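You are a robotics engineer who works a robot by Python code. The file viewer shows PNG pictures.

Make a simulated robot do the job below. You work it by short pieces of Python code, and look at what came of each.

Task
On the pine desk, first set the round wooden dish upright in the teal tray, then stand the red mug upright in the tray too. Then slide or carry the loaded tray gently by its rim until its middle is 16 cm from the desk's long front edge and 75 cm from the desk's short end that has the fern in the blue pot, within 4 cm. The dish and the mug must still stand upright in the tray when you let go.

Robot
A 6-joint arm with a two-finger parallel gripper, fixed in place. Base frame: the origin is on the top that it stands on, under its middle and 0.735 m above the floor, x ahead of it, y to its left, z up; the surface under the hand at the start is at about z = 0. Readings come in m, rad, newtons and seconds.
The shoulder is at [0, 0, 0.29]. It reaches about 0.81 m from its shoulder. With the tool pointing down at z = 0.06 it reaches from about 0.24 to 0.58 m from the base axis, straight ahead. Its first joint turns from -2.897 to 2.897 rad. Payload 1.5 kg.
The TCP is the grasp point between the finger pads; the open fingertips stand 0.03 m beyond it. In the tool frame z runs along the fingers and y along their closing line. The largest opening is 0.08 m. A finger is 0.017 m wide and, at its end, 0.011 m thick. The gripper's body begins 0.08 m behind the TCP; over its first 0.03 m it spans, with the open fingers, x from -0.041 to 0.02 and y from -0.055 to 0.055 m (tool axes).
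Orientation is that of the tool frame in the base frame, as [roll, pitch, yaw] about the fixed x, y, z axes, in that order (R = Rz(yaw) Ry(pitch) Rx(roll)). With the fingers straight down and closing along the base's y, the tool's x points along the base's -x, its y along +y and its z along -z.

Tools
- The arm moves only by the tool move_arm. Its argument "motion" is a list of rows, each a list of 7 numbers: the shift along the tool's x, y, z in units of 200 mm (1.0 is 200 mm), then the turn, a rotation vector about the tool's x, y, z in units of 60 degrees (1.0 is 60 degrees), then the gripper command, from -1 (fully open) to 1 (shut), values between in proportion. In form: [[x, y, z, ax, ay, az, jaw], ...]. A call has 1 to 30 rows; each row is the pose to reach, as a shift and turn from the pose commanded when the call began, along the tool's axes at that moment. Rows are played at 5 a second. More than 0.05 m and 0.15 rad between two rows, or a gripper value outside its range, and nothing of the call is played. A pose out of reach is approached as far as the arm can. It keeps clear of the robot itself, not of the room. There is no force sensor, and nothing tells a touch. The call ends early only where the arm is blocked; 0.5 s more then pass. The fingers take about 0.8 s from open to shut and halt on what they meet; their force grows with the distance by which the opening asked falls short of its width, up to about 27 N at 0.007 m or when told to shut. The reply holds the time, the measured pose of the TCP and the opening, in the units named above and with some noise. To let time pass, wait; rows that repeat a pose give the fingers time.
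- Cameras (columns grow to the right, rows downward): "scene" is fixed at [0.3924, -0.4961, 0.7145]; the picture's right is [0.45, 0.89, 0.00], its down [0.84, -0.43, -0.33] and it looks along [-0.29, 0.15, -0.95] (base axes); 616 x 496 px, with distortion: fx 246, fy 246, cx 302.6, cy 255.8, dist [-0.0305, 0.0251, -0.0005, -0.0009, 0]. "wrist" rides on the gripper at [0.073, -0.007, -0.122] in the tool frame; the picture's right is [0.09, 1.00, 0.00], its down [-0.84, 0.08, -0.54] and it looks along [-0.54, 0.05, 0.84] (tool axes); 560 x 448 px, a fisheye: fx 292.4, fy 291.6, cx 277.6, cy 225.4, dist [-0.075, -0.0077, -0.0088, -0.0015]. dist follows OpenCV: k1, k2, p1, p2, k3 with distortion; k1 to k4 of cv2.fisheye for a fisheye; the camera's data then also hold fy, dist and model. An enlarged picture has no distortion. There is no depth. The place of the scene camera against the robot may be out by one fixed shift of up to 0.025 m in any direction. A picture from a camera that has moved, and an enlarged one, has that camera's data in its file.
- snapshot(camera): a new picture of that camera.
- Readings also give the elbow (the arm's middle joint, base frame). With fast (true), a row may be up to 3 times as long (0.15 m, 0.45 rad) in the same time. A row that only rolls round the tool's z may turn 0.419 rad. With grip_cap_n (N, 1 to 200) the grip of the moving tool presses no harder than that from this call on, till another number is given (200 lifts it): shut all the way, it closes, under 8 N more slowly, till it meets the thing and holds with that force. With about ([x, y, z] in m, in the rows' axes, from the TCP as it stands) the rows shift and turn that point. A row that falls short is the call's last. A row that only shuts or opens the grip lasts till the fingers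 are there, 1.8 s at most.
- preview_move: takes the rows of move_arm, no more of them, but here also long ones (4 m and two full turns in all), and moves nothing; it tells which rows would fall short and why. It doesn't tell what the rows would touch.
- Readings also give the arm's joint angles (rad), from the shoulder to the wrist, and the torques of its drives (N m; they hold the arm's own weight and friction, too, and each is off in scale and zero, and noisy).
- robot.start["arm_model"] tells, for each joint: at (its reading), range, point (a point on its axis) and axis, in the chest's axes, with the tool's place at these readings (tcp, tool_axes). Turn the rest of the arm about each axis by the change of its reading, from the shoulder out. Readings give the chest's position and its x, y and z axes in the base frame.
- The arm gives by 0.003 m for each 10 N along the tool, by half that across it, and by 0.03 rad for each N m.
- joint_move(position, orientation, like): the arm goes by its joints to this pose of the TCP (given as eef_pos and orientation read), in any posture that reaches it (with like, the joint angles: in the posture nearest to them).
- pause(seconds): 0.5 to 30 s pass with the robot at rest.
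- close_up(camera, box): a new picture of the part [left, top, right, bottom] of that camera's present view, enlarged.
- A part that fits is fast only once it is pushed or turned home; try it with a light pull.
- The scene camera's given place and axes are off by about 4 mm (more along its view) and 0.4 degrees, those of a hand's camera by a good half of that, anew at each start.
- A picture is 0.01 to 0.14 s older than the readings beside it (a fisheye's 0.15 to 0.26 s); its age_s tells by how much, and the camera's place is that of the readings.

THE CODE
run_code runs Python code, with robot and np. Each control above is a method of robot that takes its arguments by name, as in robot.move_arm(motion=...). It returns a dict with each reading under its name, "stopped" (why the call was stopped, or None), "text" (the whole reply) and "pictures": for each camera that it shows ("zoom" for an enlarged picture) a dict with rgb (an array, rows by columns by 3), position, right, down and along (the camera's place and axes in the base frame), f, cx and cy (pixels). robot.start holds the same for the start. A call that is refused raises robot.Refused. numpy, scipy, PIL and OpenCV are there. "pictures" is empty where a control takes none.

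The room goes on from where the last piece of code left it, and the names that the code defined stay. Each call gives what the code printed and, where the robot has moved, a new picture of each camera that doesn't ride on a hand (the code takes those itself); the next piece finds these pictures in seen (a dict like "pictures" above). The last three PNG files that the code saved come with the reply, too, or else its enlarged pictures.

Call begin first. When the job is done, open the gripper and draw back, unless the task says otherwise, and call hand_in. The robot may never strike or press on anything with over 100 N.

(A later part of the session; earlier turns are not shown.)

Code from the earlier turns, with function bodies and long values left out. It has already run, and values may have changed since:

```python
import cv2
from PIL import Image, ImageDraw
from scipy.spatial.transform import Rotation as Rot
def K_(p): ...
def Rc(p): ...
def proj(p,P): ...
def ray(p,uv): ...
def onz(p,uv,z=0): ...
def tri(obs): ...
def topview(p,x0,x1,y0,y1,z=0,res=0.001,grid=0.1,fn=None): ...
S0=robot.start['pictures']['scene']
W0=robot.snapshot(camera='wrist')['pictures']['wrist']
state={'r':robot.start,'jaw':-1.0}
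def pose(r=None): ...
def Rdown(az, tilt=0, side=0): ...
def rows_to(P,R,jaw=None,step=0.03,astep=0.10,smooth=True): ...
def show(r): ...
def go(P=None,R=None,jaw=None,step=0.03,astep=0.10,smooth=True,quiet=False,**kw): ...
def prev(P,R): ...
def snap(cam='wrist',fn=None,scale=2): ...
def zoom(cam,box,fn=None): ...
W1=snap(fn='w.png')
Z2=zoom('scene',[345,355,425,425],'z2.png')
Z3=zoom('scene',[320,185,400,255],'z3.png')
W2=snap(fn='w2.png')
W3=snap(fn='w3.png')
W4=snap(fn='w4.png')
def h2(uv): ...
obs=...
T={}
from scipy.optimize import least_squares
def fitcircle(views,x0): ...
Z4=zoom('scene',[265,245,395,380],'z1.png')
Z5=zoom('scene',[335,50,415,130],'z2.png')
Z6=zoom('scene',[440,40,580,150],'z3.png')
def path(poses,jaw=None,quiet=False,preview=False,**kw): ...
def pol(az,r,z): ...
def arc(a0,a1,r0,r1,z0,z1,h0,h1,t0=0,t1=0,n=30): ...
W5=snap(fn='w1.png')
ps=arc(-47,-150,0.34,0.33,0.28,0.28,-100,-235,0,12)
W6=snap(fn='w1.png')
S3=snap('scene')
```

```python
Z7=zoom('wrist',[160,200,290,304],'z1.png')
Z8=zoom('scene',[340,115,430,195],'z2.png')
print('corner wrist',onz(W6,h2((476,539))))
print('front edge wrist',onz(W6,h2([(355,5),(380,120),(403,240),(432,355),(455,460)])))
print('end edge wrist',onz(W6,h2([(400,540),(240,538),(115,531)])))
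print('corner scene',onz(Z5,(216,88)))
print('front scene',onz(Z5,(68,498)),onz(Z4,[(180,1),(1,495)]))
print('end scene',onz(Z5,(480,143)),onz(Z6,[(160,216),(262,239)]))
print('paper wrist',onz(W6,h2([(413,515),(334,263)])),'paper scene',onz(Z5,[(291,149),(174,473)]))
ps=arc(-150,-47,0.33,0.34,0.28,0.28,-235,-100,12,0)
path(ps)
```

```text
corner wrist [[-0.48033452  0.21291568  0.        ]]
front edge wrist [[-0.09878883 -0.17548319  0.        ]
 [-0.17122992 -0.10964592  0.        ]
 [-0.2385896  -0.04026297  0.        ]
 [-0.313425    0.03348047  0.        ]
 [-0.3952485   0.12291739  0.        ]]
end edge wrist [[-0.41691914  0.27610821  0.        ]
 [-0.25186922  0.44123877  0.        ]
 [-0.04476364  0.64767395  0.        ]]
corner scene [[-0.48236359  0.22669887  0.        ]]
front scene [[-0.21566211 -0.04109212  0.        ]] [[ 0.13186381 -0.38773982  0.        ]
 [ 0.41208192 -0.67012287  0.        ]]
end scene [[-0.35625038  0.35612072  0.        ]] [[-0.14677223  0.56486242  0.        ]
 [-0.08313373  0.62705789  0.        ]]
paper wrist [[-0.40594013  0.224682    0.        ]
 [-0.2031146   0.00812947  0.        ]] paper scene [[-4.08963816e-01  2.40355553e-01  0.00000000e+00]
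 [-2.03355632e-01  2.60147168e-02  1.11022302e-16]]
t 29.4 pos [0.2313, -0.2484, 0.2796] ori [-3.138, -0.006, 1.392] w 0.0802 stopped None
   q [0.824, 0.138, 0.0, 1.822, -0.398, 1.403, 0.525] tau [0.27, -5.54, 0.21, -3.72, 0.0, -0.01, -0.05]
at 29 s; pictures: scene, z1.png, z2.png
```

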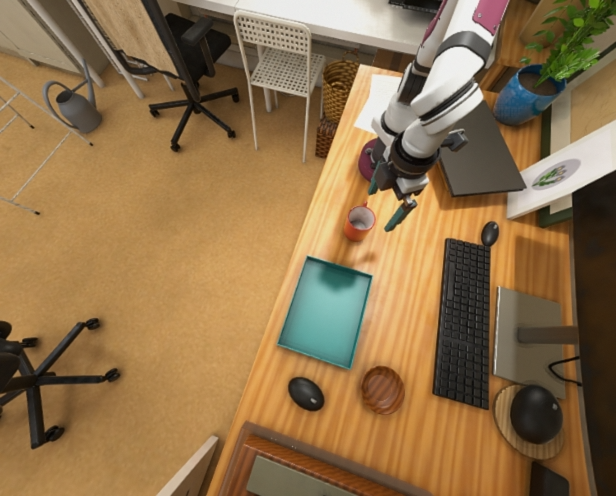

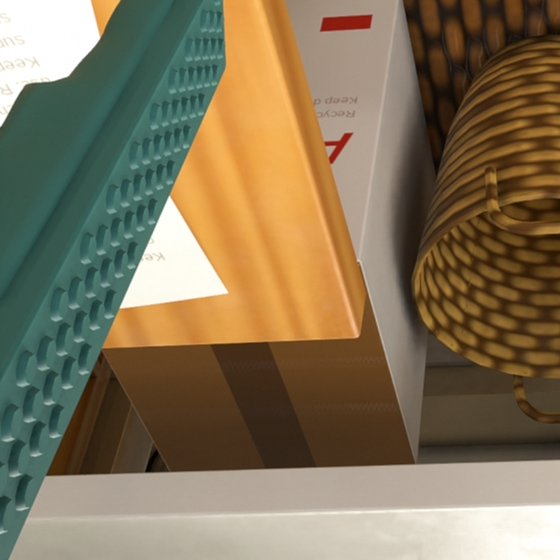

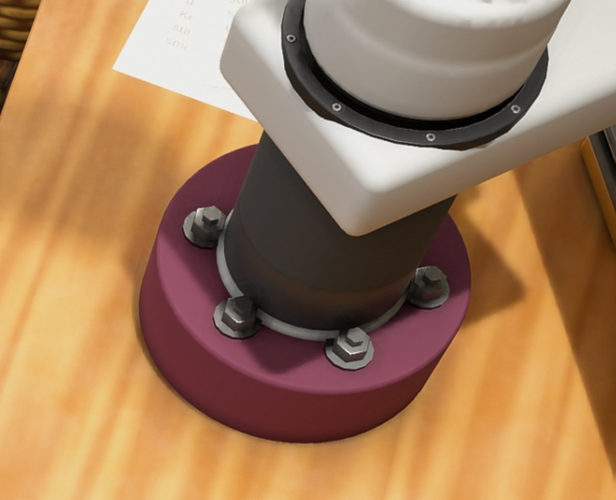

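```python
def adj(p,x):
    q=dict(p)
    if p['position'][2]>0.70 and abs(p['position'][0]-0.3924)<1e-3:
        q['position']=p['position']+x[0:3]; M=Rc(p)@Rot.from_rotvec(x[3:6]).as_matrix().T
    else:
        Rm=Rc(p); q['position']=p['position']+Rm.T@x[6:9]; M=Rot.from_rotvec(x[9:12]).as_matrix()@Rm
    q['right'],q['down'],q['along']=M; return q
obs={'A':[(W3,h2((305,90))),(W4,h2((328,356))),(W5,h2((508,438))),(Z4,(220,37))],
'B':[(W3,h2((670,99))),(W4,h2((642,377))),(W0,(246,133.)),(W5,h2((698,245))),(Z4,(466,112))],
'C':[(W1,h2((587,112))),(W2,h2((441,247))),(W3,h2((605,498))),(W5,h2((886,458))),(Z4,(385,460))],
'D':[(W1,h2((369,109))),(W2,h2((144,219))),(W0,(81,158.)),(W5,h2((725,588))),(Z4,(110,366))]}
gp={'corner':[(Z7,(353,338)),(Z5,(216,88))],'p1':[(Z7,(228,293)),(Z5,(291,149))],'p2':[(W6,h2((334,263))),(Z5,(174,473)),(Z8,(112,68))]}
circ={'dish':[(W2,h2([(494,296),(690,298),(592,219),(590,372),(520,243),(665,245)])),(W1,h2([(622,137),(738,137),(678,90),(680,178)])),(W3,h2([(645,530),(700,576)])),(W5,h2([(908,410),(995,385),(957,346),(943,455)])),(Z2,[(134,230),(448,270),(275,75),(310,423),(180,113),(400,135),(400,388),(180,360)])],
'mug':[(W4,h2([(448,137),(614,135),(532,63),(528,212)])),(W0,np.array([(248.5,39),(312.5,39),(280,12.5),(280,66.5)])),(W5,h2([(375,212),(447,281),(518,212),(448,146)])),(Z3,[(218,228),(419,245),(315,149),(322,326)])],
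'basebot':[(Z8,[(139,310),(305,442),(200,402),(400,413),(160,365)])],
'basetop':[(Z8,[(156,250),(471,275),(310,394),(200,335),(430,350),(200,168)])]}
def corners(t):
    c,s=np.cos(t[2]),np.sin(t[2]); U=np.array([c,s]);V=np.array([-s,c])
    return {k:np.r_[t[:2]+a*t[3]/2*U+b*t[4]/2*V,t[5]] for k,(a,b) in dict(A=(-1,-1),B=(-1,1),C=(1,1),D=(1,-1)).items()}
def res(x):
    out=list(x[0:3]/0.015)+list(x[3:6]/0.006)+list(x[6:9]/0.002)+list(x[9:12]/0.004)
    cs=corners(x[12:18])
    def e(p,X,uv):
        q=adj(p,x); d=ray(q,uv)[0]; v=X-q['position']; v/=np.linalg.norm(v)
        return list(np.cross(d,v)/(0.002 if q['position'][2]>0.65 else 0.005))
    for k,o in obs.items():
        for p,uv in o: out+=e(p,cs[k],uv)
    for i,(k,o) in enumerate(gp.items()):
        for p,uv in o: out+=e(p,np.r_[x[18+2*i:20+2*i],0],uv)
    cc={'dish':x[24:28],'mug':x[28:32],'basebot':[0,0,0,x[32]],'basetop':[0,0,x[33],x[32]]}
    for k,o in circ.items():
        c=cc[k]
        for p,uvs in o:
            P=onz(adj(p,x),uvs,c[2]); out+=list((np.hypot(P[:,0]-c[0],P[:,1]-c[1])-c[3])/0.002)
    return np.array(out)
x0=np.r_[np.zeros(12),0.35,-0.42,-0.785,0.26,0.195,0.03,-0.48,0.21,-0.4,0.22,-0.2,0.01,0.596,-0.39,0.025,0.055,0.18,-0.22,0.1,0.038,0.09,0.04]
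sol=least_squares(res,x0,x_scale=0.01); X=sol.x; CAL=X[:12].copy()
np.set_printoptions(precision=4,suppress=True,linewidth=150)
sd=np.sqrt(np.diag(np.linalg.inv(sol.jac.T@sol.jac)))
print('cal',X[:12]);print('tray',X[12:18],sd[12:18]);print('gp',X[18:24]);print('dish',X[24:28],sd[24:28]);print('mug',X[28:32],sd[28:32]);print('base',X[32:]);print('rms',np.sqrt(np.mean(sol.fun**2)),np.abs(sol.fun).max())
def uv_(P): P=np.atleast_2d(P); return np.c_[(P[:,0]-P[:,1]),(P[:,0]+P[:,1])]/np.sqrt(2)
def xy_(u,v,z): return np.array([(u+v)/np.sqrt(2),(v-u)/np.sqrt(2),z])
print('corner',uv_(X[18:20]),'tray',uv_(X[12:14]),'dish',uv_(X[24:26]),'mug',uv_(X[28:30]))
print('front',uv_(onz(adj(Z4,CAL),[(180,1),(1,495)])),uv_(onz(adj(Z5,CAL),(68,498))),uv_(onz(adj(W3,CAL),h2([(262,200),(283,450)]))),uv_(onz(adj(W4,CAL),h2([(289,300),(322,10)]))))
print('end',uv_(onz(adj(Z6,CAL),[(160,216),(262,239)])))
print('dish inner bottom',[ (z,uv_(onz(adj(Z2,CAL),[(188,225),(353,248),(260,142),(280,328)],z))) for z in (0.004,)])
```

```text
cal [-0.0023 -0.0208 -0.0016 -0.0016 -0.     -0.0042  0.001  -0.0032 -0.0014 -0.0008 -0.0005 -0.0012]
tray [ 0.3467 -0.4198 -0.7856  0.2608  0.2003  0.028 ] [0.001  0.0015 0.0032 0.0019 0.0016 0.003 ]
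gp [-0.4785  0.2063 -0.4059  0.219  -0.2017  0.0042]
dish [ 0.5871 -0.3926  0.0216  0.0564] [0.0025 0.0016 0.0036 0.0006]
mug [ 0.1746 -0.2175  0.0883  0.0396] [0.0012 0.001  0.0037 0.0006]
base [0.0843 0.0433]
rms 0.5742292182628378 2.843683329520202
corner [[-0.4843 -0.1925]] tray [[ 0.5419 -0.0517]] dish [[0.6927 0.1375]] mug [[ 0.2773 -0.0304]]
front [[ 0.3815 -0.1967]
 [ 0.7784 -0.1999]] [[-0.1075 -0.1952]] [[ 0.4824 -0.1937]
 [ 0.6752 -0.1951]] [[ 0.3804 -0.1924]
 [ 0.1545 -0.1927]]
end [[-0.4826  0.2815]
 [-0.481   0.37  ]]
dish inner bottom [(0.004, array([[0.6993, 0.1066],
       [0.6883, 0.1655],
       [0.6642, 0.1259],
       [0.7217, 0.1454]]))]
at 29 s; pictures: none, as the robot has not moved
```

```python
go(xy_(0.48,0.09,0.22),Rdown(-40,25))
prev(xy_(0.55,0.12,0.08),Rdown(-40,40))
go(xy_(0.55,0.12,0.08),Rdown(-40,40),step=0.02)
robot.pause(seconds=0.5)
W7=snap(fn='w1.png')
c=proj(adj(W7,CAL),[0.587,-0.3926,0.012])[0]; print(c)
Z9=zoom('wrist',[c[0]-70,c[1]-56,c[0]+70,c[1]+56],'z1.png')
```

```text
t 33.2 pos [0.4033, -0.2751, 0.2194] ori [3.137, 0.439, 2.444] w 0.0802 stopped None
   q [0.576, 0.398, 0.0, 1.765, -0.257, 0.63, 0.031] tau [0.47, -7.91, 0.17, -3.74, -0.04, -0.36, -0.06]
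every row is in reach
t 36.1 pos [0.4736, -0.3043, 0.0802] ori [-3.139, 0.693, 2.45] w 0.0802 stopped None
   q [0.527, 0.829, 0.0, 1.731, -2.379, 0.175, 2.426] tau [0.45, -10.59, 0.22, -2.68, -0.17, 0.39, -0.02]
[276.3259 202.7112]
at 37 s; pictures: scene, w1.png, z1.png
```

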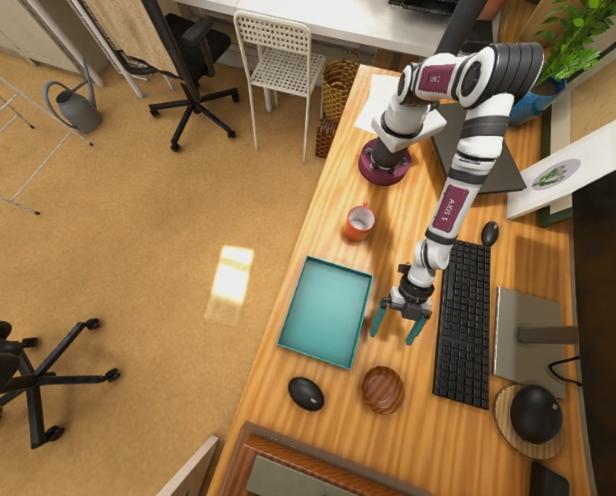

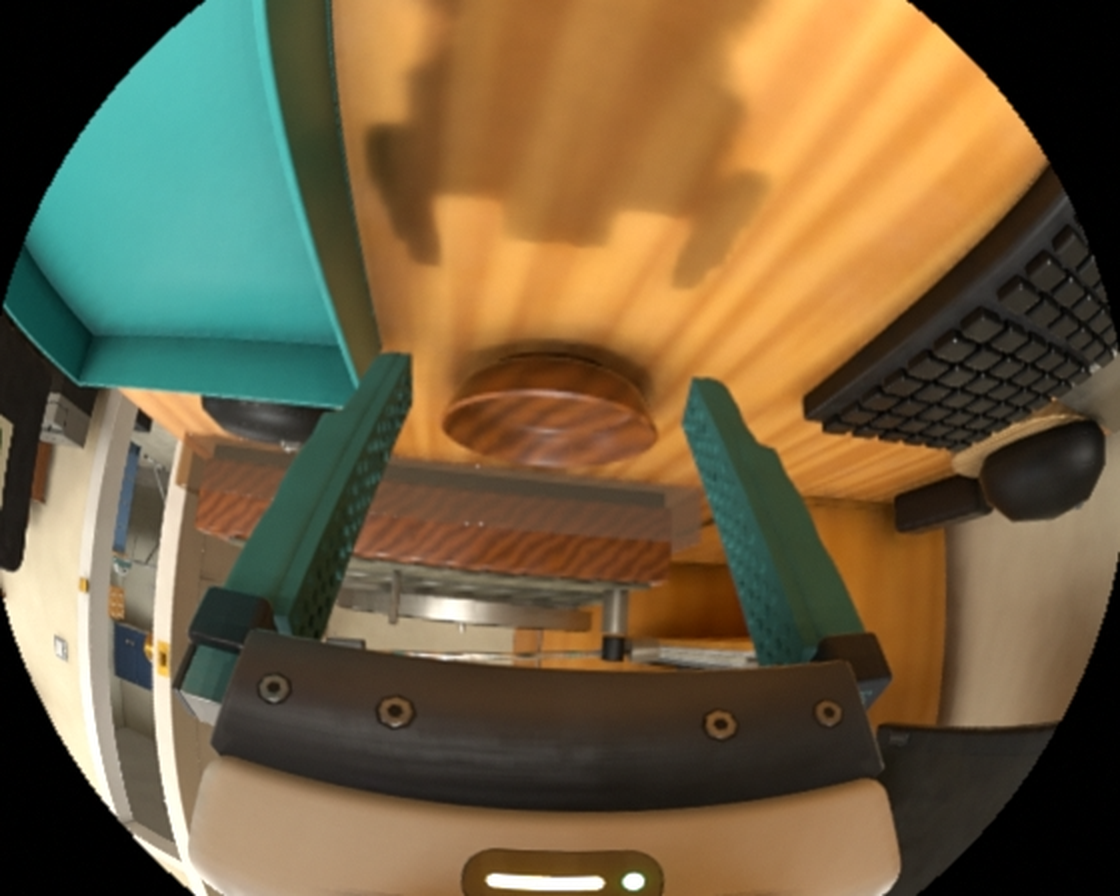

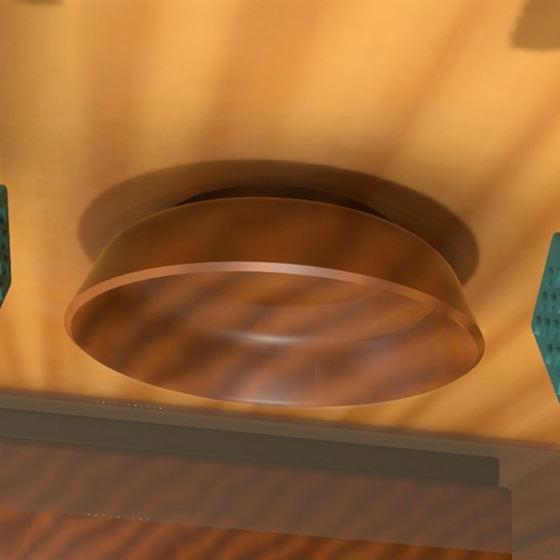

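```python
circ['dish'].append((Z9,[(65,322),(485,347),(270,261),(285,407),(130,274),(420,290),(130,375),(420,393)]))
obs['D'].append((W7,h2((77,385))))
sol=least_squares(res,X,x_scale=0.01); X=sol.x; CAL=X[:12].copy()
sd=np.sqrt(np.diag(np.linalg.inv(sol.jac.T@sol.jac)))
print('cal',X[:12]);print('tray',X[12:18],sd[12:18]);print('dish',X[24:28],sd[24:28]);print('mug',X[28:32],sd[28:32]);print('rms',np.sqrt(np.mean(sol.fun**2)),np.abs(sol.fun).max())
D=X[24:28].copy()
# overlay candidate circles
im=Image.fromarray(Z9['rgb']).resize((1120,1120),Image.LANCZOS); d=ImageDraw.Draw(im); q=adj(Z9,CAL)
a=np.linspace(0,2*np.pi,60)
for r_,z_,col in [(D[3],D[2],'cyan'),(0.047,0.008,'lime'),(0.035,0.0,'blue')]:
    uv=(proj(q,np.c_[D[0]+r_*np.cos(a),D[1]+r_*np.sin(a),a*0+z_])+0.5)*2-0.5
    for u,v in uv: d.ellipse([u-1.5,v-1.5,u+1.5,v+1.5],fill=col)
im.save('z1.png')
am=robot.start['arm_model']; CH=np.array([0.0,0.0,0.29])
def fk(qq,full=False):
    R=np.eye(3); t=np.zeros(3); pts=[]
    for i in range(7):
        ax=np.array(am['axis'][i],float); pt=np.array(am['point'][i],float)
        pts.append(R@pt+t+CH)
        if np.linalg.norm(ax)<0.5: continue
        Ri=Rot.from_rotvec(ax/np.linalg.norm(ax)*(qq[i]-am['at'][i])).as_matrix()
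        t=t+R@(pt-Ri@pt); R=R@Ri
    P=R@np.array(am['tcp'])+t+CH; Rt=R@np.array(am['tool_axes']).T
    return (P,Rt,np.array(pts)) if full else (P,Rt)
idx=[0,1,3,4,5,6]
def ik(P,R,q0):
    def f(x):
        qq=np.zeros(7); qq[idx]=x; p,r=fk(qq); return np.r_[p-P,0.2*Rot.from_matrix(r.T@R).as_rotvec()]
    lo=np.array(am['range'])[idx,0]; hi=np.array(am['range'])[idx,1]
    s=least_squares(f,np.clip(np.array(q0)[idx],lo+1e-3,hi-1e-3),bounds=(lo,hi)); qq=np.zeros(7); qq[idx]=s.x
    return qq,np.linalg.norm(s.fun)
print(fk(state['r']['joint angles'])[0],pose()[0])
def Rside(az,tilt,sgn=1):
    # closing line along heading az, fingers lean toward az by tilt; camera on the left (sgn=1) or right
    return Rot.from_euler('z',az,degrees=True).as_matrix()@Rot.from_euler('y',-tilt,degrees=True).as_matrix()@Rdown(-90*sgn,0)
for az in (-34,-45):
  for tilt in (20,25,28,32):
    for sgn in (1,-1):
        R=Rside(az,tilt,sgn); e=pol(az,1,0)
        tip=np.r_[D[:2],0.011]-e*0.047; P=tip-0.03*R[:,2]
        print(az,tilt,sgn,P,*ik(P,R,[0.6,0.9,0,1.0,-0.3,1.0,1.0*sgn]))
```

```text
cal [-0.0024 -0.0164 -0.0064 -0.0009  0.0014 -0.0009  0.0011 -0.0035 -0.0025  0.001  -0.0017 -0.002 ]
tray [ 0.3459 -0.4167 -0.7835  0.2572  0.1974  0.0337] [0.0009 0.0009 0.003  0.0013 0.0012 0.0019]
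dish [ 0.5814 -0.3891  0.0307  0.0551] [0.0011 0.001  0.0011 0.0004]
mug [ 0.175  -0.217   0.0911  0.0393] [0.0011 0.0009 0.0036 0.0006]
rms 0.6131435412864018 3.3468746545901524
[ 0.4736 -0.304   0.0802] [ 0.4736 -0.3043  0.0802]
-34 20 1 [ 0.5339 -0.3571  0.0392] [ 0.5888  1.3112  0.      0.6815 -0.249   0.9328  1.3299] 5.658131768020086e-11
-34 20 -1 [ 0.5339 -0.3571  0.0392] [ 0.589   1.3111  0.      0.6817 -0.2487  0.9326 -1.8119] 8.62014223120509e-12
-34 25 1 [ 0.5319 -0.3557  0.0382] [ 0.5887  1.2169  0.      0.9151 -0.175   0.6653  1.4071] 1.8056276718879633e-13
-34 25 -1 [ 0.5319 -0.3557  0.0382] [ 0.5888  1.2169  0.      0.9152 -0.1747  0.6652 -1.7348] 1.1373720097901843e-10
-34 28 1 [ 0.5307 -0.3549  0.0375] [ 0.5886  1.1796  0.      1.0199 -0.139   0.5252  1.4462] 2.0408158090839418e-10
-34 28 -1 [ 0.5307 -0.3549  0.0375] [ 0.5887  1.1796  0.      1.02   -0.1387  0.5251 -1.6959] 8.47153855592287e-12
-34 32 1 [ 0.5292 -0.3539  0.0364] [ 0.5884  1.1437  0.      1.1366 -0.0974  0.3503  1.4954] 3.714992707246746e-11
-34 32 -1 [ 0.5292 -0.3539  0.0364] [ 0.5885  1.1436  0.      1.1366 -0.0969  0.3502 -1.6468] 5.945107781291063e-13
-45 20 1 [ 0.5409 -0.3486  0.0392] [ 0.5438  1.3342  0.      0.633  -0.3706  0.978   1.6122] 1.4241891815824383e-10
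-45 20 -1 [ 0.5409 -0.3486  0.0392] [ 0.5439  1.334   0.      0.6334 -0.3703  0.9776 -1.5295] 3.930188239719945e-09
-45 25 1 [ 0.5392 -0.3469  0.0382] [ 0.5348  1.2347  0.      0.8768 -0.3672  0.7127  1.7648] 4.15154938605433e-11
-45 25 -1 [ 0.5392 -0.3469  0.0382] [ 0.5349  1.2346  0.      0.8771 -0.3669  0.7124 -1.377 ] 3.525473661602799e-11
-45 28 1 [ 0.5382 -0.3459  0.0375] [ 0.5293  1.1965  0.      0.9832 -0.3989  0.5797  1.8709] 6.556574648456064e-12
-45 28 -1 [ 0.5382 -0.3459  0.0375] [ 0.5294  1.1964  0.      0.9834 -0.3986  0.5794 -1.2709] 5.334541067411698e-14
-45 32 1 [ 0.5369 -0.3446  0.0364] [ 0.5218  1.1599  0.      1.1004 -0.5045  0.422   2.063 ] 1.6417317485899248e-10
-45 32 -1 [ 0.5369 -0.3446  0.0364] [ 0.5219  1.1599  0.      1.1006 -0.5042  0.4218 -1.0789] 5.64091985731477e-10
at 37 s; pictures: z1.png
```

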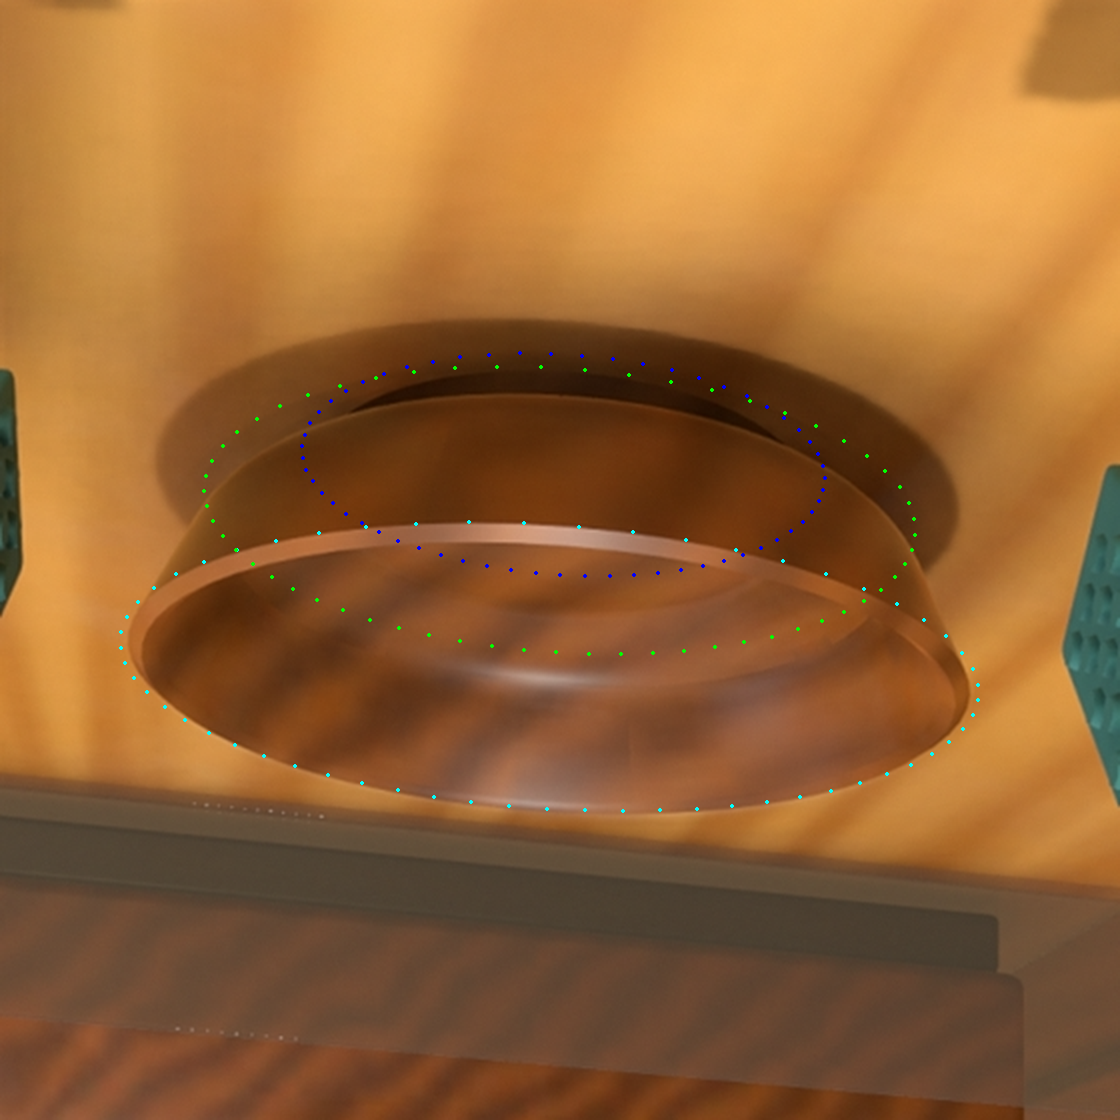

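```python
go(xy_(0.48,0.09,0.22),Rdown(-40,25),step=0.015)
TR=X[12:18].copy(); tu,tv=uv_(TR[:2])[0]; print('tray',tu,tv)
def dishgrip(c,az,z,tilt=25,sgn=1):
    R=Rside(az,tilt,sgn); tip=np.r_[c[:2],z+0.0145]-pol(az,1,0)*0.0455; return tip-0.03*R[:,2],R
q0=[0.6,0.9,0,1.0,-0.3,1.0,1.0]
for az in (-34,-20,-45,-60):
    for dz in (0.004,0.08):
        P,R=dishgrip(xy_(tu+0.04,tv+0.028,0),az,dz); print(az,dz,P,*ik(P,R,q0))
P,R=dishgrip(D,-34,0.0); print(P,*ik(P,R,q0))
P,R=dishgrip(D,-34,0.08); print(P,*ik(P,R,q0))
```

```text
t 40.1 pos [0.403, -0.2742, 0.2212] ori [-3.136, 0.445, 2.444] w 0.0802 stopped None
   q [0.571, 0.394, 0.0, 1.77, -0.276, 0.627, 0.054] tau [0.09, -8.02, 0.15, -3.81, -0.16, -0.3, -0.05]
tray 0.5392873666072583 -0.05005721689624392
-34 0.004 [ 0.3458 -0.3927  0.0457] [0.9045 0.8626 0.     1.6711 0.5371 0.2655 0.6291] 2.909529678514818e-08
-34 0.08 [ 0.3458 -0.3927  0.1217] [0.9044 0.6861 0.     1.6732 0.2374 0.4466 0.8475] 2.8525729724965903e-12
-20 0.004 [ 0.3394 -0.4053  0.0457] [0.9801 0.9009 0.     1.5821 0.6052 0.4492 0.1911] 1.0688518836010007e-08
-20 0.08 [ 0.3394 -0.4053  0.1217] [0.9801 0.731  0.     1.5842 0.364  0.6093 0.3699] 1.1581380141534128e-11
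-45 0.004 [ 0.3529 -0.3841  0.0457] [0.837  0.8511 0.     1.698  0.0925 0.1828 1.3414] 1.3578365377356694e-09
-45 0.08 [ 0.3529 -0.3841  0.1217] [ 0.837   0.6725  0.      1.7001 -0.0312  0.3862  1.3637] 7.65426003632103e-14
-60 0.004 [ 0.3649 -0.3748  0.0457] [ 0.7444  0.862   0.      1.6726 -0.6624  0.2616  2.3656] 1.2380600212348137e-13
-60 0.08 [ 0.3649 -0.3748  0.1217] [ 0.7444  0.6854  0.      1.6746 -0.4563  0.4436  2.055 ] 1.4474709885390461e-08
[ 0.5331 -0.3565  0.0417] [ 0.5887  1.2161  0.      0.9031 -0.179   0.6803  1.4029] 3.665354073117608e-13
[ 0.5331 -0.3565  0.1217] [ 0.5887  1.0668  0.      0.9095 -0.2253  0.8486  1.3551] 9.642379982371244e-13
at 40 s; pictures: scene
```

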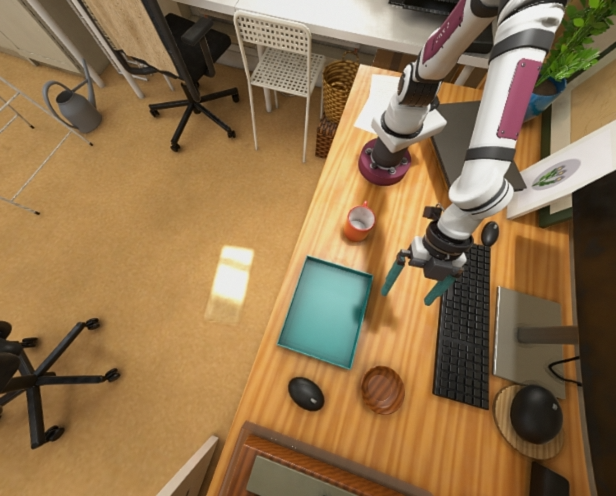

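```python
def jw(w): return float(1-2*w/0.08)
Pg,Rg=dishgrip(D,-34,0.0)
go(Pg+[0,0,0.12]-0.03*Rg[:,2],Rg,jaw=jw(0.024))
go(Pg-0.035*Rg[:,2],Rg,step=0.015)
robot.pause(seconds=0.5)
W8=snap(fn='w1.png')
def overlay(p,curves,fn,scale=2):
    h,w=p['rgb'].shape[:2]; im=Image.fromarray(p['rgb']).resize((w*scale,h*scale),Image.LANCZOS); d=ImageDraw.Draw(im); q=adj(p,CAL)
    for pts,col in curves:
        for u,v in (proj(q,pts)+0.5)*scale-0.5: d.ellipse([u-1.5,v-1.5,u+1.5,v+1.5],fill=col)
    im.save(fn)
def circle(c,r,z,n=60):
    a=np.linspace(0,2*np.pi,n); return np.c_[c[0]+r*np.cos(a),c[1]+r*np.sin(a),a*0+z]
def tips(w=None):
    P,R=pose(); w=state['r']['width'] if w is None else w
    return np.array([P+R@[x,s*(w/2+t),0.03] for s in (-1,1) for x in np.linspace(-0.0085,0.0085,5) for t in (0,0.011)])
Z10=zoom('wrist',[190,90,400,258])
overlay(Z10,[(circle(D,D[3],D[2]),'cyan'),(tips(),'red')],'z1.png')
c=proj(adj(S0,CAL),Pg)[0]
Z11=zoom('scene',[c[0]-45,c[1]-35,c[0]+55,c[1]+45])
overlay(Z11,[(circle(D,D[3],D[2]),'cyan'),(tips(),'red')],'z2.png')
```

```text
t 45.0 pos [0.5222, -0.3503, 0.1873] ori [2.711, -0.004, 0.976] w 0.0242 stopped None
   q [0.59, 0.932, 0.0, 0.939, -0.26, 0.981, 1.314] tau [0.44, -11.79, 0.2, -3.88, 0.04, -0.45, -0.06]
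t 47.9 pos [0.5213, -0.3486, 0.0724] ori [2.709, -0.001, 0.978] w 0.0242 stopped None
   q [0.59, 1.093, 0.0, 1.044, -0.171, 0.665, 1.405] tau [0.2, -12.48, 0.18, -3.96, -0.08, -0.26, -0.04]
at 48 s; pictures: scene, w1.png, z1.png, z2.png
```

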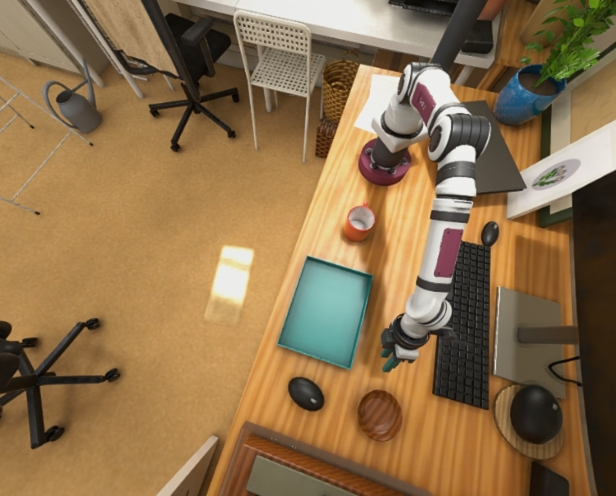

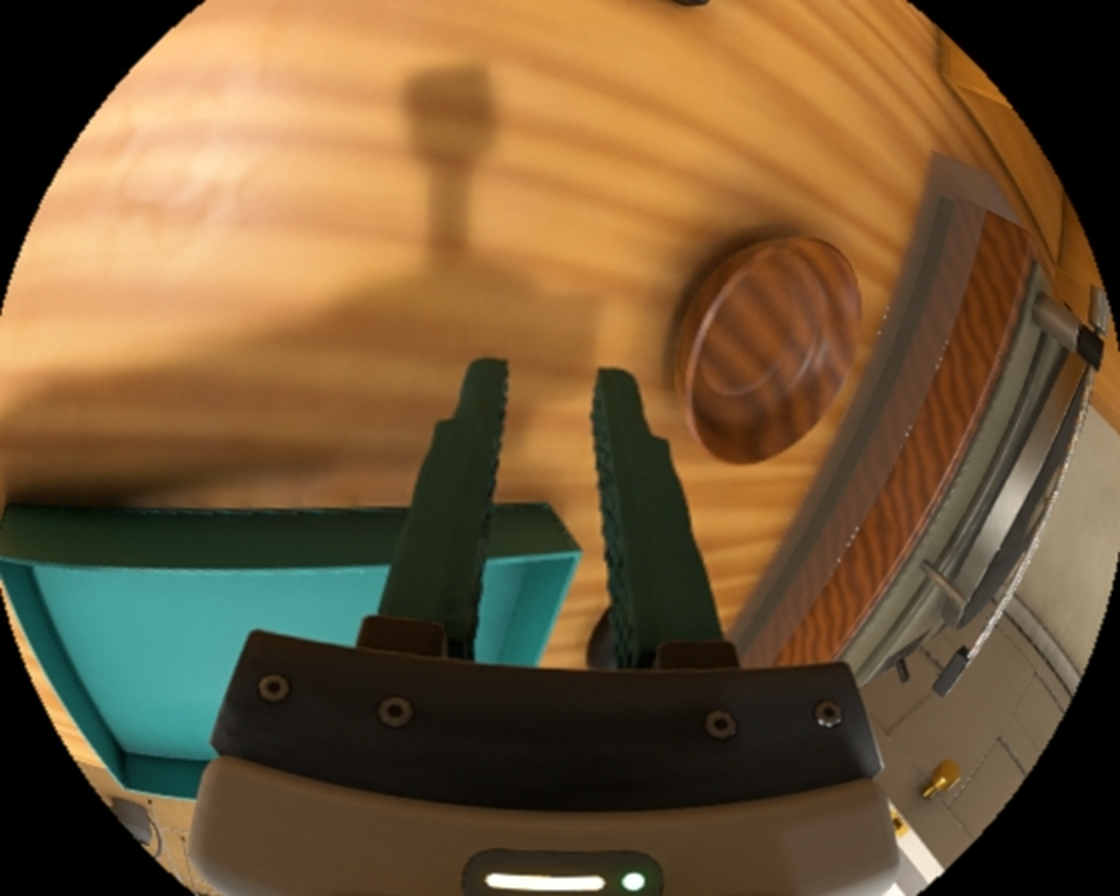

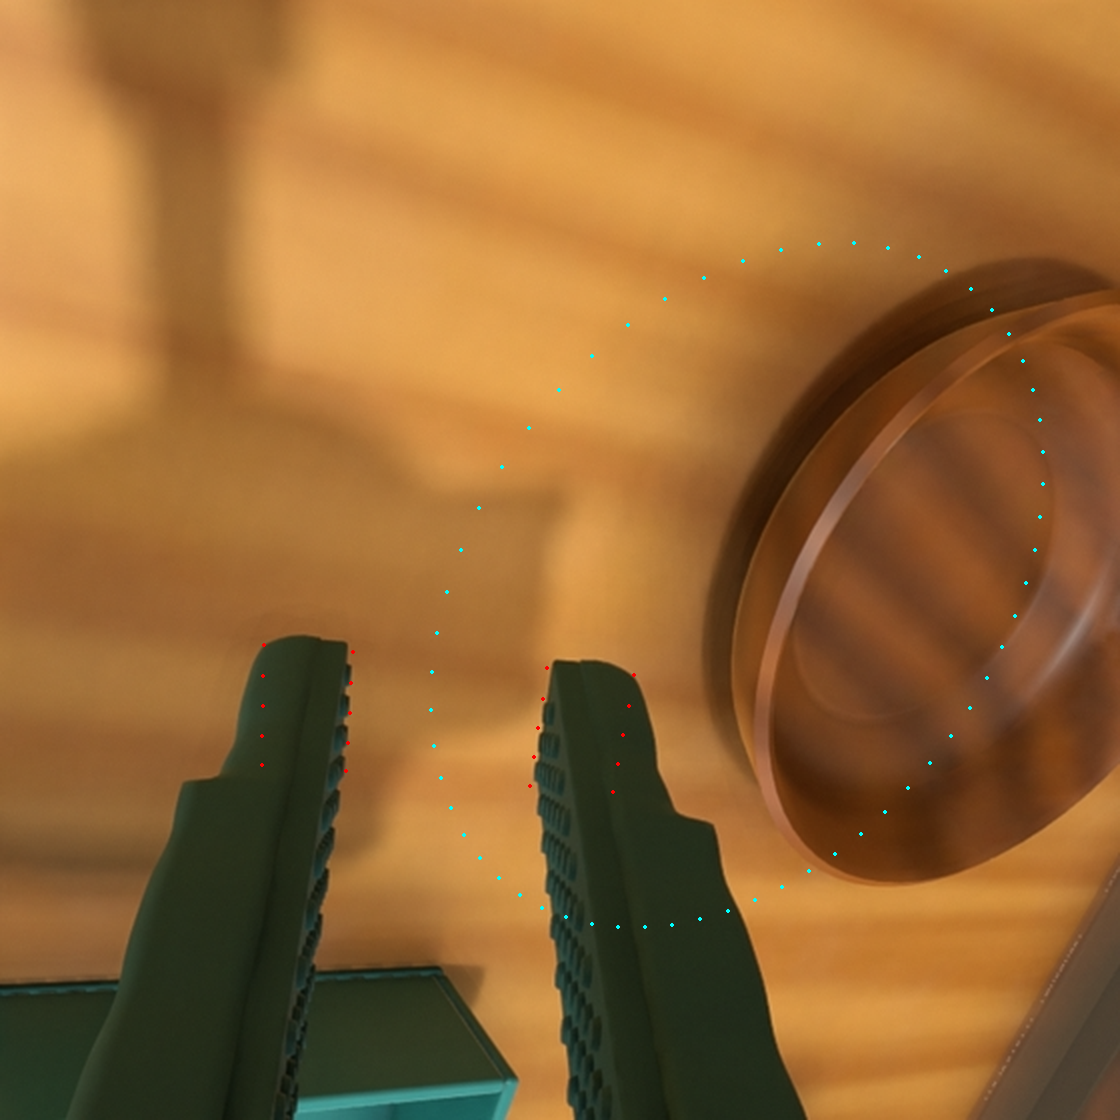

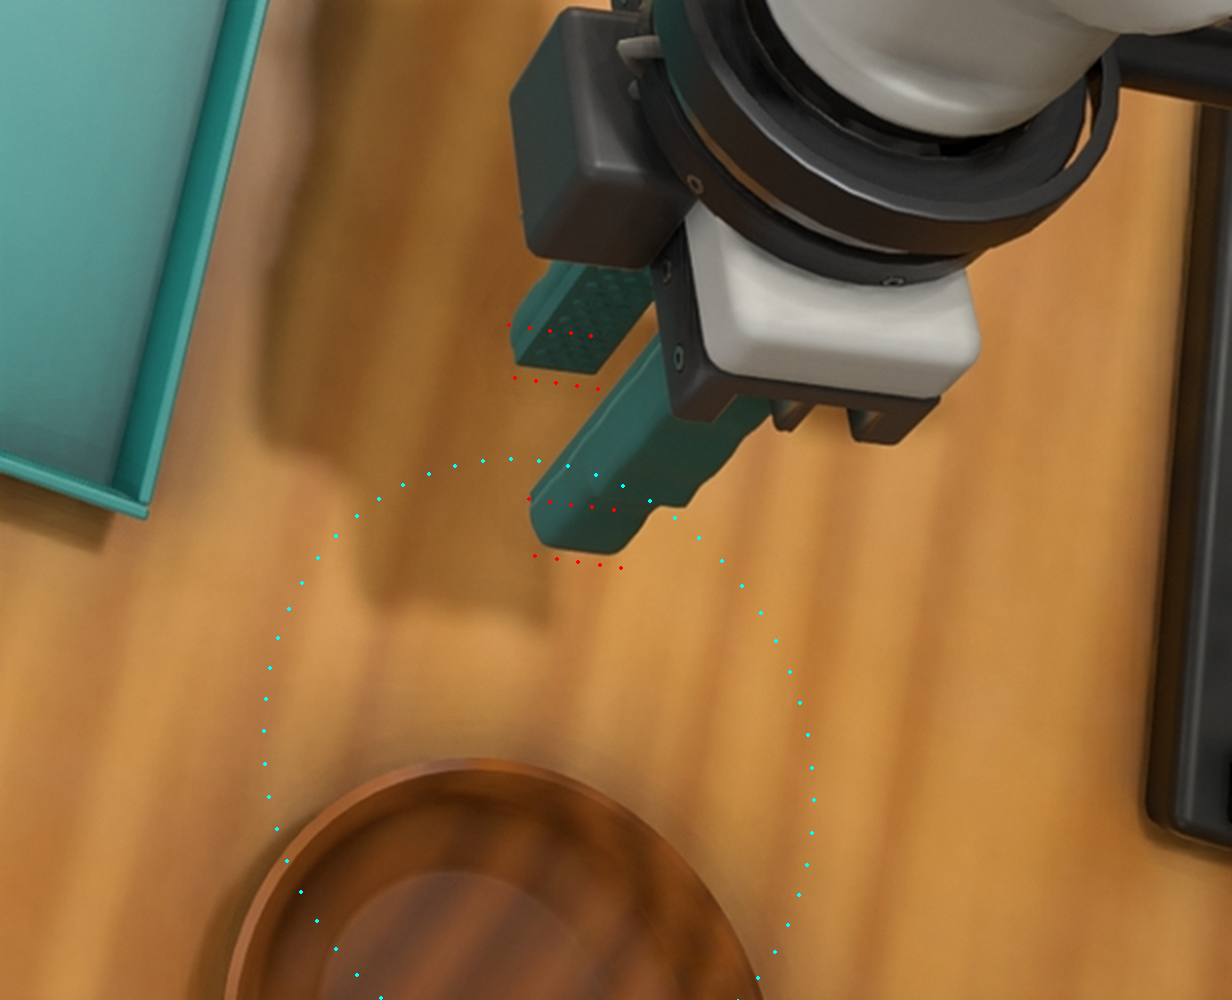

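```python
robot.pause(seconds=2)
S4=snap('scene')
Z12=zoom('scene',[340,375,420,450],'z1.png')
Z13=zoom('wrist',[320,100,460,245],'z2.png')
df=np.abs(cv2.GaussianBlur(S4['rgb'],(5,5),1).astype(int)-cv2.GaussianBlur(S3['rgb'],(5,5),1)).sum(2)
Image.fromarray(np.clip(df*2,0,255).astype(np.uint8)).resize((1232,992)).save('d.png')
```

```text
at 50 s; pictures: scene, z1.png, z2.png, d.png
```

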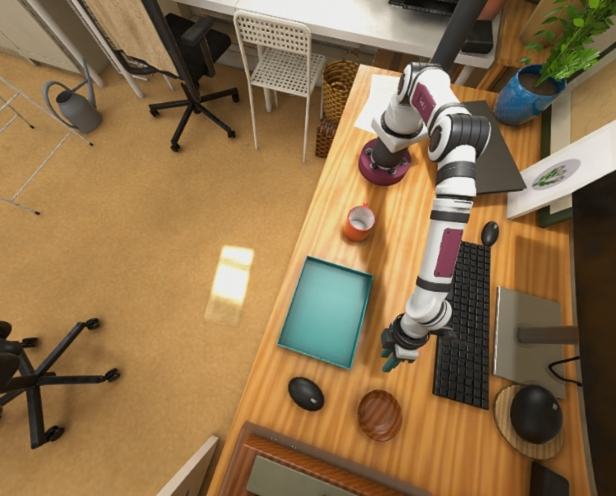

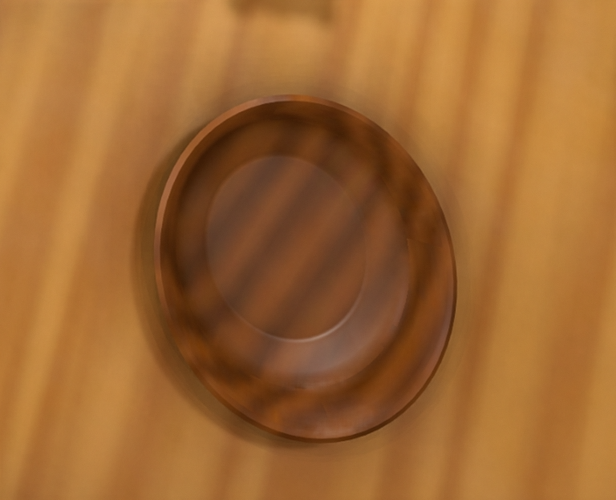

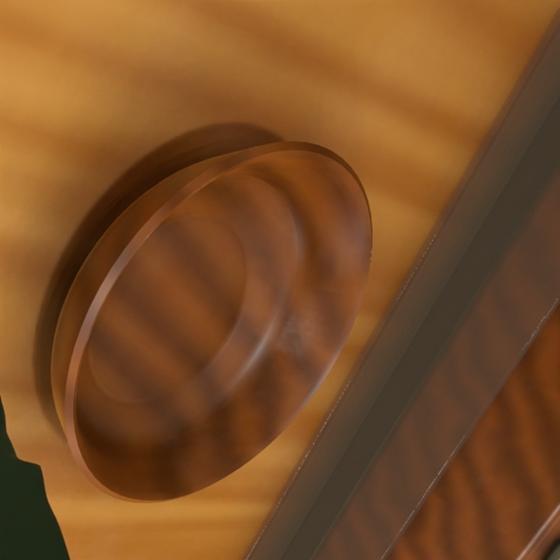

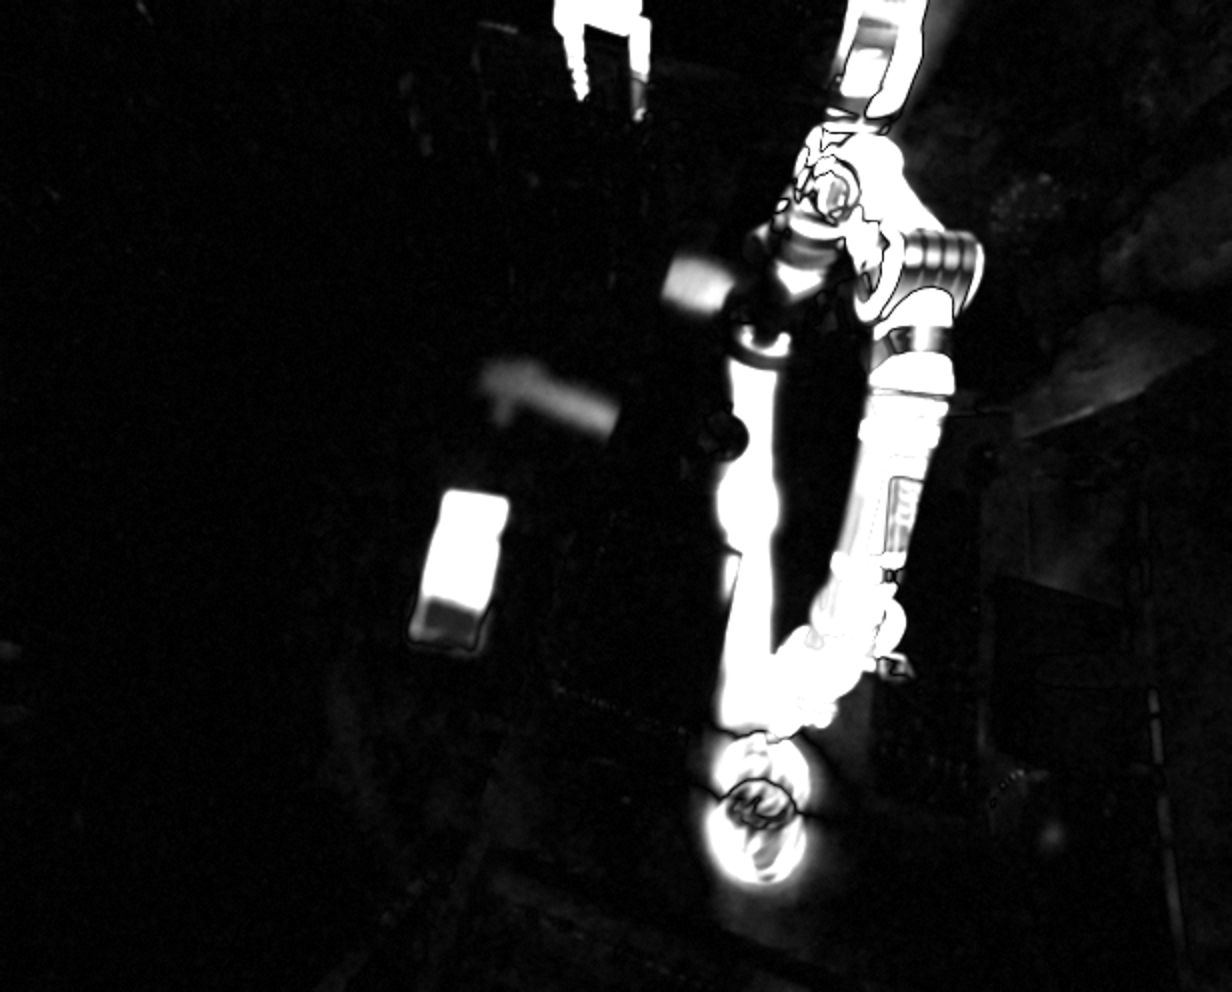

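```python
v12=[(154,245),(457,290),(290,95),(325,442),(200,130),(410,152),(410,408),(195,370)]
v13=[(65,410),(373,240),(300,141),(145,501),(200,172),(110,268),(310,395),(230,470)]
print(fitcircle([(adj(Z12,CAL),v12),(adj(Z13,CAL),v13)],D))
D2,_=fitcircle([(adj(Z12,CAL),v12),(adj(Z13,CAL),v13)],D)
print(np.hypot(*D2[:2]),np.degrees(np.arctan2(D2[1],D2[0])),D2[:2]-D[:2])
q0=state['r']['joint angles']
for tilt in (25,27,29,31,33,35):
    P,R=dishgrip(D2,-35,0.0,tilt); print(tilt,P,*ik(P,R,q0)); P2=P-0.03*R[:,2]+[0,0,0.0]; print('    pre',*ik(P2,R,q0)); print('    up',*ik(P+[0,0,0.03],R,q0))
```

```text
(array([ 0.6255, -0.4248,  0.0293,  0.0545]), array([ 1.3, -0.9,  0.4, -0.7,  1.6,  0.5, -0.6, -0.2, -1.4,  1.7,  0.5, -1. ,  0.3, -0.6,  0.3, -1.1]))
0.7561119559959358 -34.181864713925705 [ 0.0441 -0.0357]
25 [ 0.5778 -0.3914  0.0417] [ 0.593   1.5546  0.      0.2065 -0.2891  1.042   1.3129] 0.015438193823588112
    pre [ 0.5925  1.5032  0.      0.2065 -0.3215  1.1459  1.2803] 0.0052240571198847495
    up [ 0.5929  1.5035  0.      0.2065 -0.3092  1.1078  1.2919] 0.014181368341587019
27 [ 0.5771 -0.3909  0.0412] [ 0.5927  1.5589  0.      0.2065 -0.2828  1.0177  1.3213] 0.010004958078884699
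    pre [ 0.5922  1.4409  0.      0.3453 -0.288   1.0336  1.3174] 1.0573786116650256e-11
    up [ 0.5927  1.5073  0.      0.2065 -0.303   1.0846  1.3   ] 0.008653513722516416
29 [ 0.5763 -0.3904  0.0407] [ 0.5924  1.5634  0.      0.2065 -0.2764  0.9927  1.33  ] 0.004618916152971912
    pre [ 0.5919  1.3376  0.      0.5774 -0.2334  0.8387  1.3784] 9.587438728523524e-12
    up [ 0.5924  1.5113  0.      0.2065 -0.2967  1.0608  1.3084] 0.003165391657012223
31 [ 0.5756 -0.3898  0.0402] [ 0.5921  1.5132  0.      0.3216 -0.2489  0.8923  1.362 ] 9.365028658286187e-10
    pre [ 0.5916  1.2833  0.      0.7097 -0.1996  0.7056  1.4194] 1.1987295963181534e-11
    up [ 0.5921  1.4172  0.      0.4138 -0.2501  0.8968  1.3606] 2.527542545050475e-08
33 [ 0.5748 -0.3893  0.0397] [ 0.5919  1.4181  0.      0.5381 -0.2009  0.7078  1.4188] 3.5426993731314475e-10
    pre [ 0.5913  1.2446  0.      0.8114 -0.1731  0.5909  1.4552] 1.1107303737954998e-09
    up [ 0.5919  1.3432  0.      0.5855 -0.2092  0.7402  1.409 ] 3.522474870815653e-12
35 [ 0.5741 -0.3888  0.0391] [ 0.5916  1.3705  0.      0.6578 -0.1719  0.5826  1.4578] 7.420798364686655e-10
    pre [ 0.591   1.2151  0.      0.896  -0.1515  0.4862  1.4892] 5.456099748516039e-13
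    up [ 0.5916  1.2985  0.      0.6979 -0.1807  0.6198  1.4464] 4.1311616577378995e-11
at 50 s; pictures: none, as the robot has not moved
```

```python
D=D2.copy()
Pg,Rg=dishgrip(D,-34.5,0.001,32)
Ppre=Pg-0.035*Rg[:,2]
prev(Ppre,Rg)
go(Ppre,Rg,step=0.006,astep=0.03,jaw=jw(0.020))
robot.pause(seconds=0.5)
Z10=zoom('wrist',[190,90,400,258])
overlay(Z10,[(circle(D,D[3],D[2]),'cyan'),(tips(),'red')],'z1.png')
c=proj(adj(S0,CAL),Pg)[0]
Z11=zoom('scene',[c[0]-45,c[1]-35,c[0]+55,c[1]+45])
overlay(Z11,[(circle(D,D[3],D[2]),'cyan'),(tips(),'red')],'z2.png')
```

```text
every row is in reach
t 53.2 pos [0.559, -0.3785, 0.0705] ori [2.582, 0.005, 0.971] w 0.0202 stopped None
   q [0.593, 1.23, 0.0, 0.81, -0.175, 0.627, 1.424] tau [0.25, -12.78, 0.11, -3.97, -0.04, -0.54, -0.02]
at 54 s; pictures: scene, z1.png, z2.png
```

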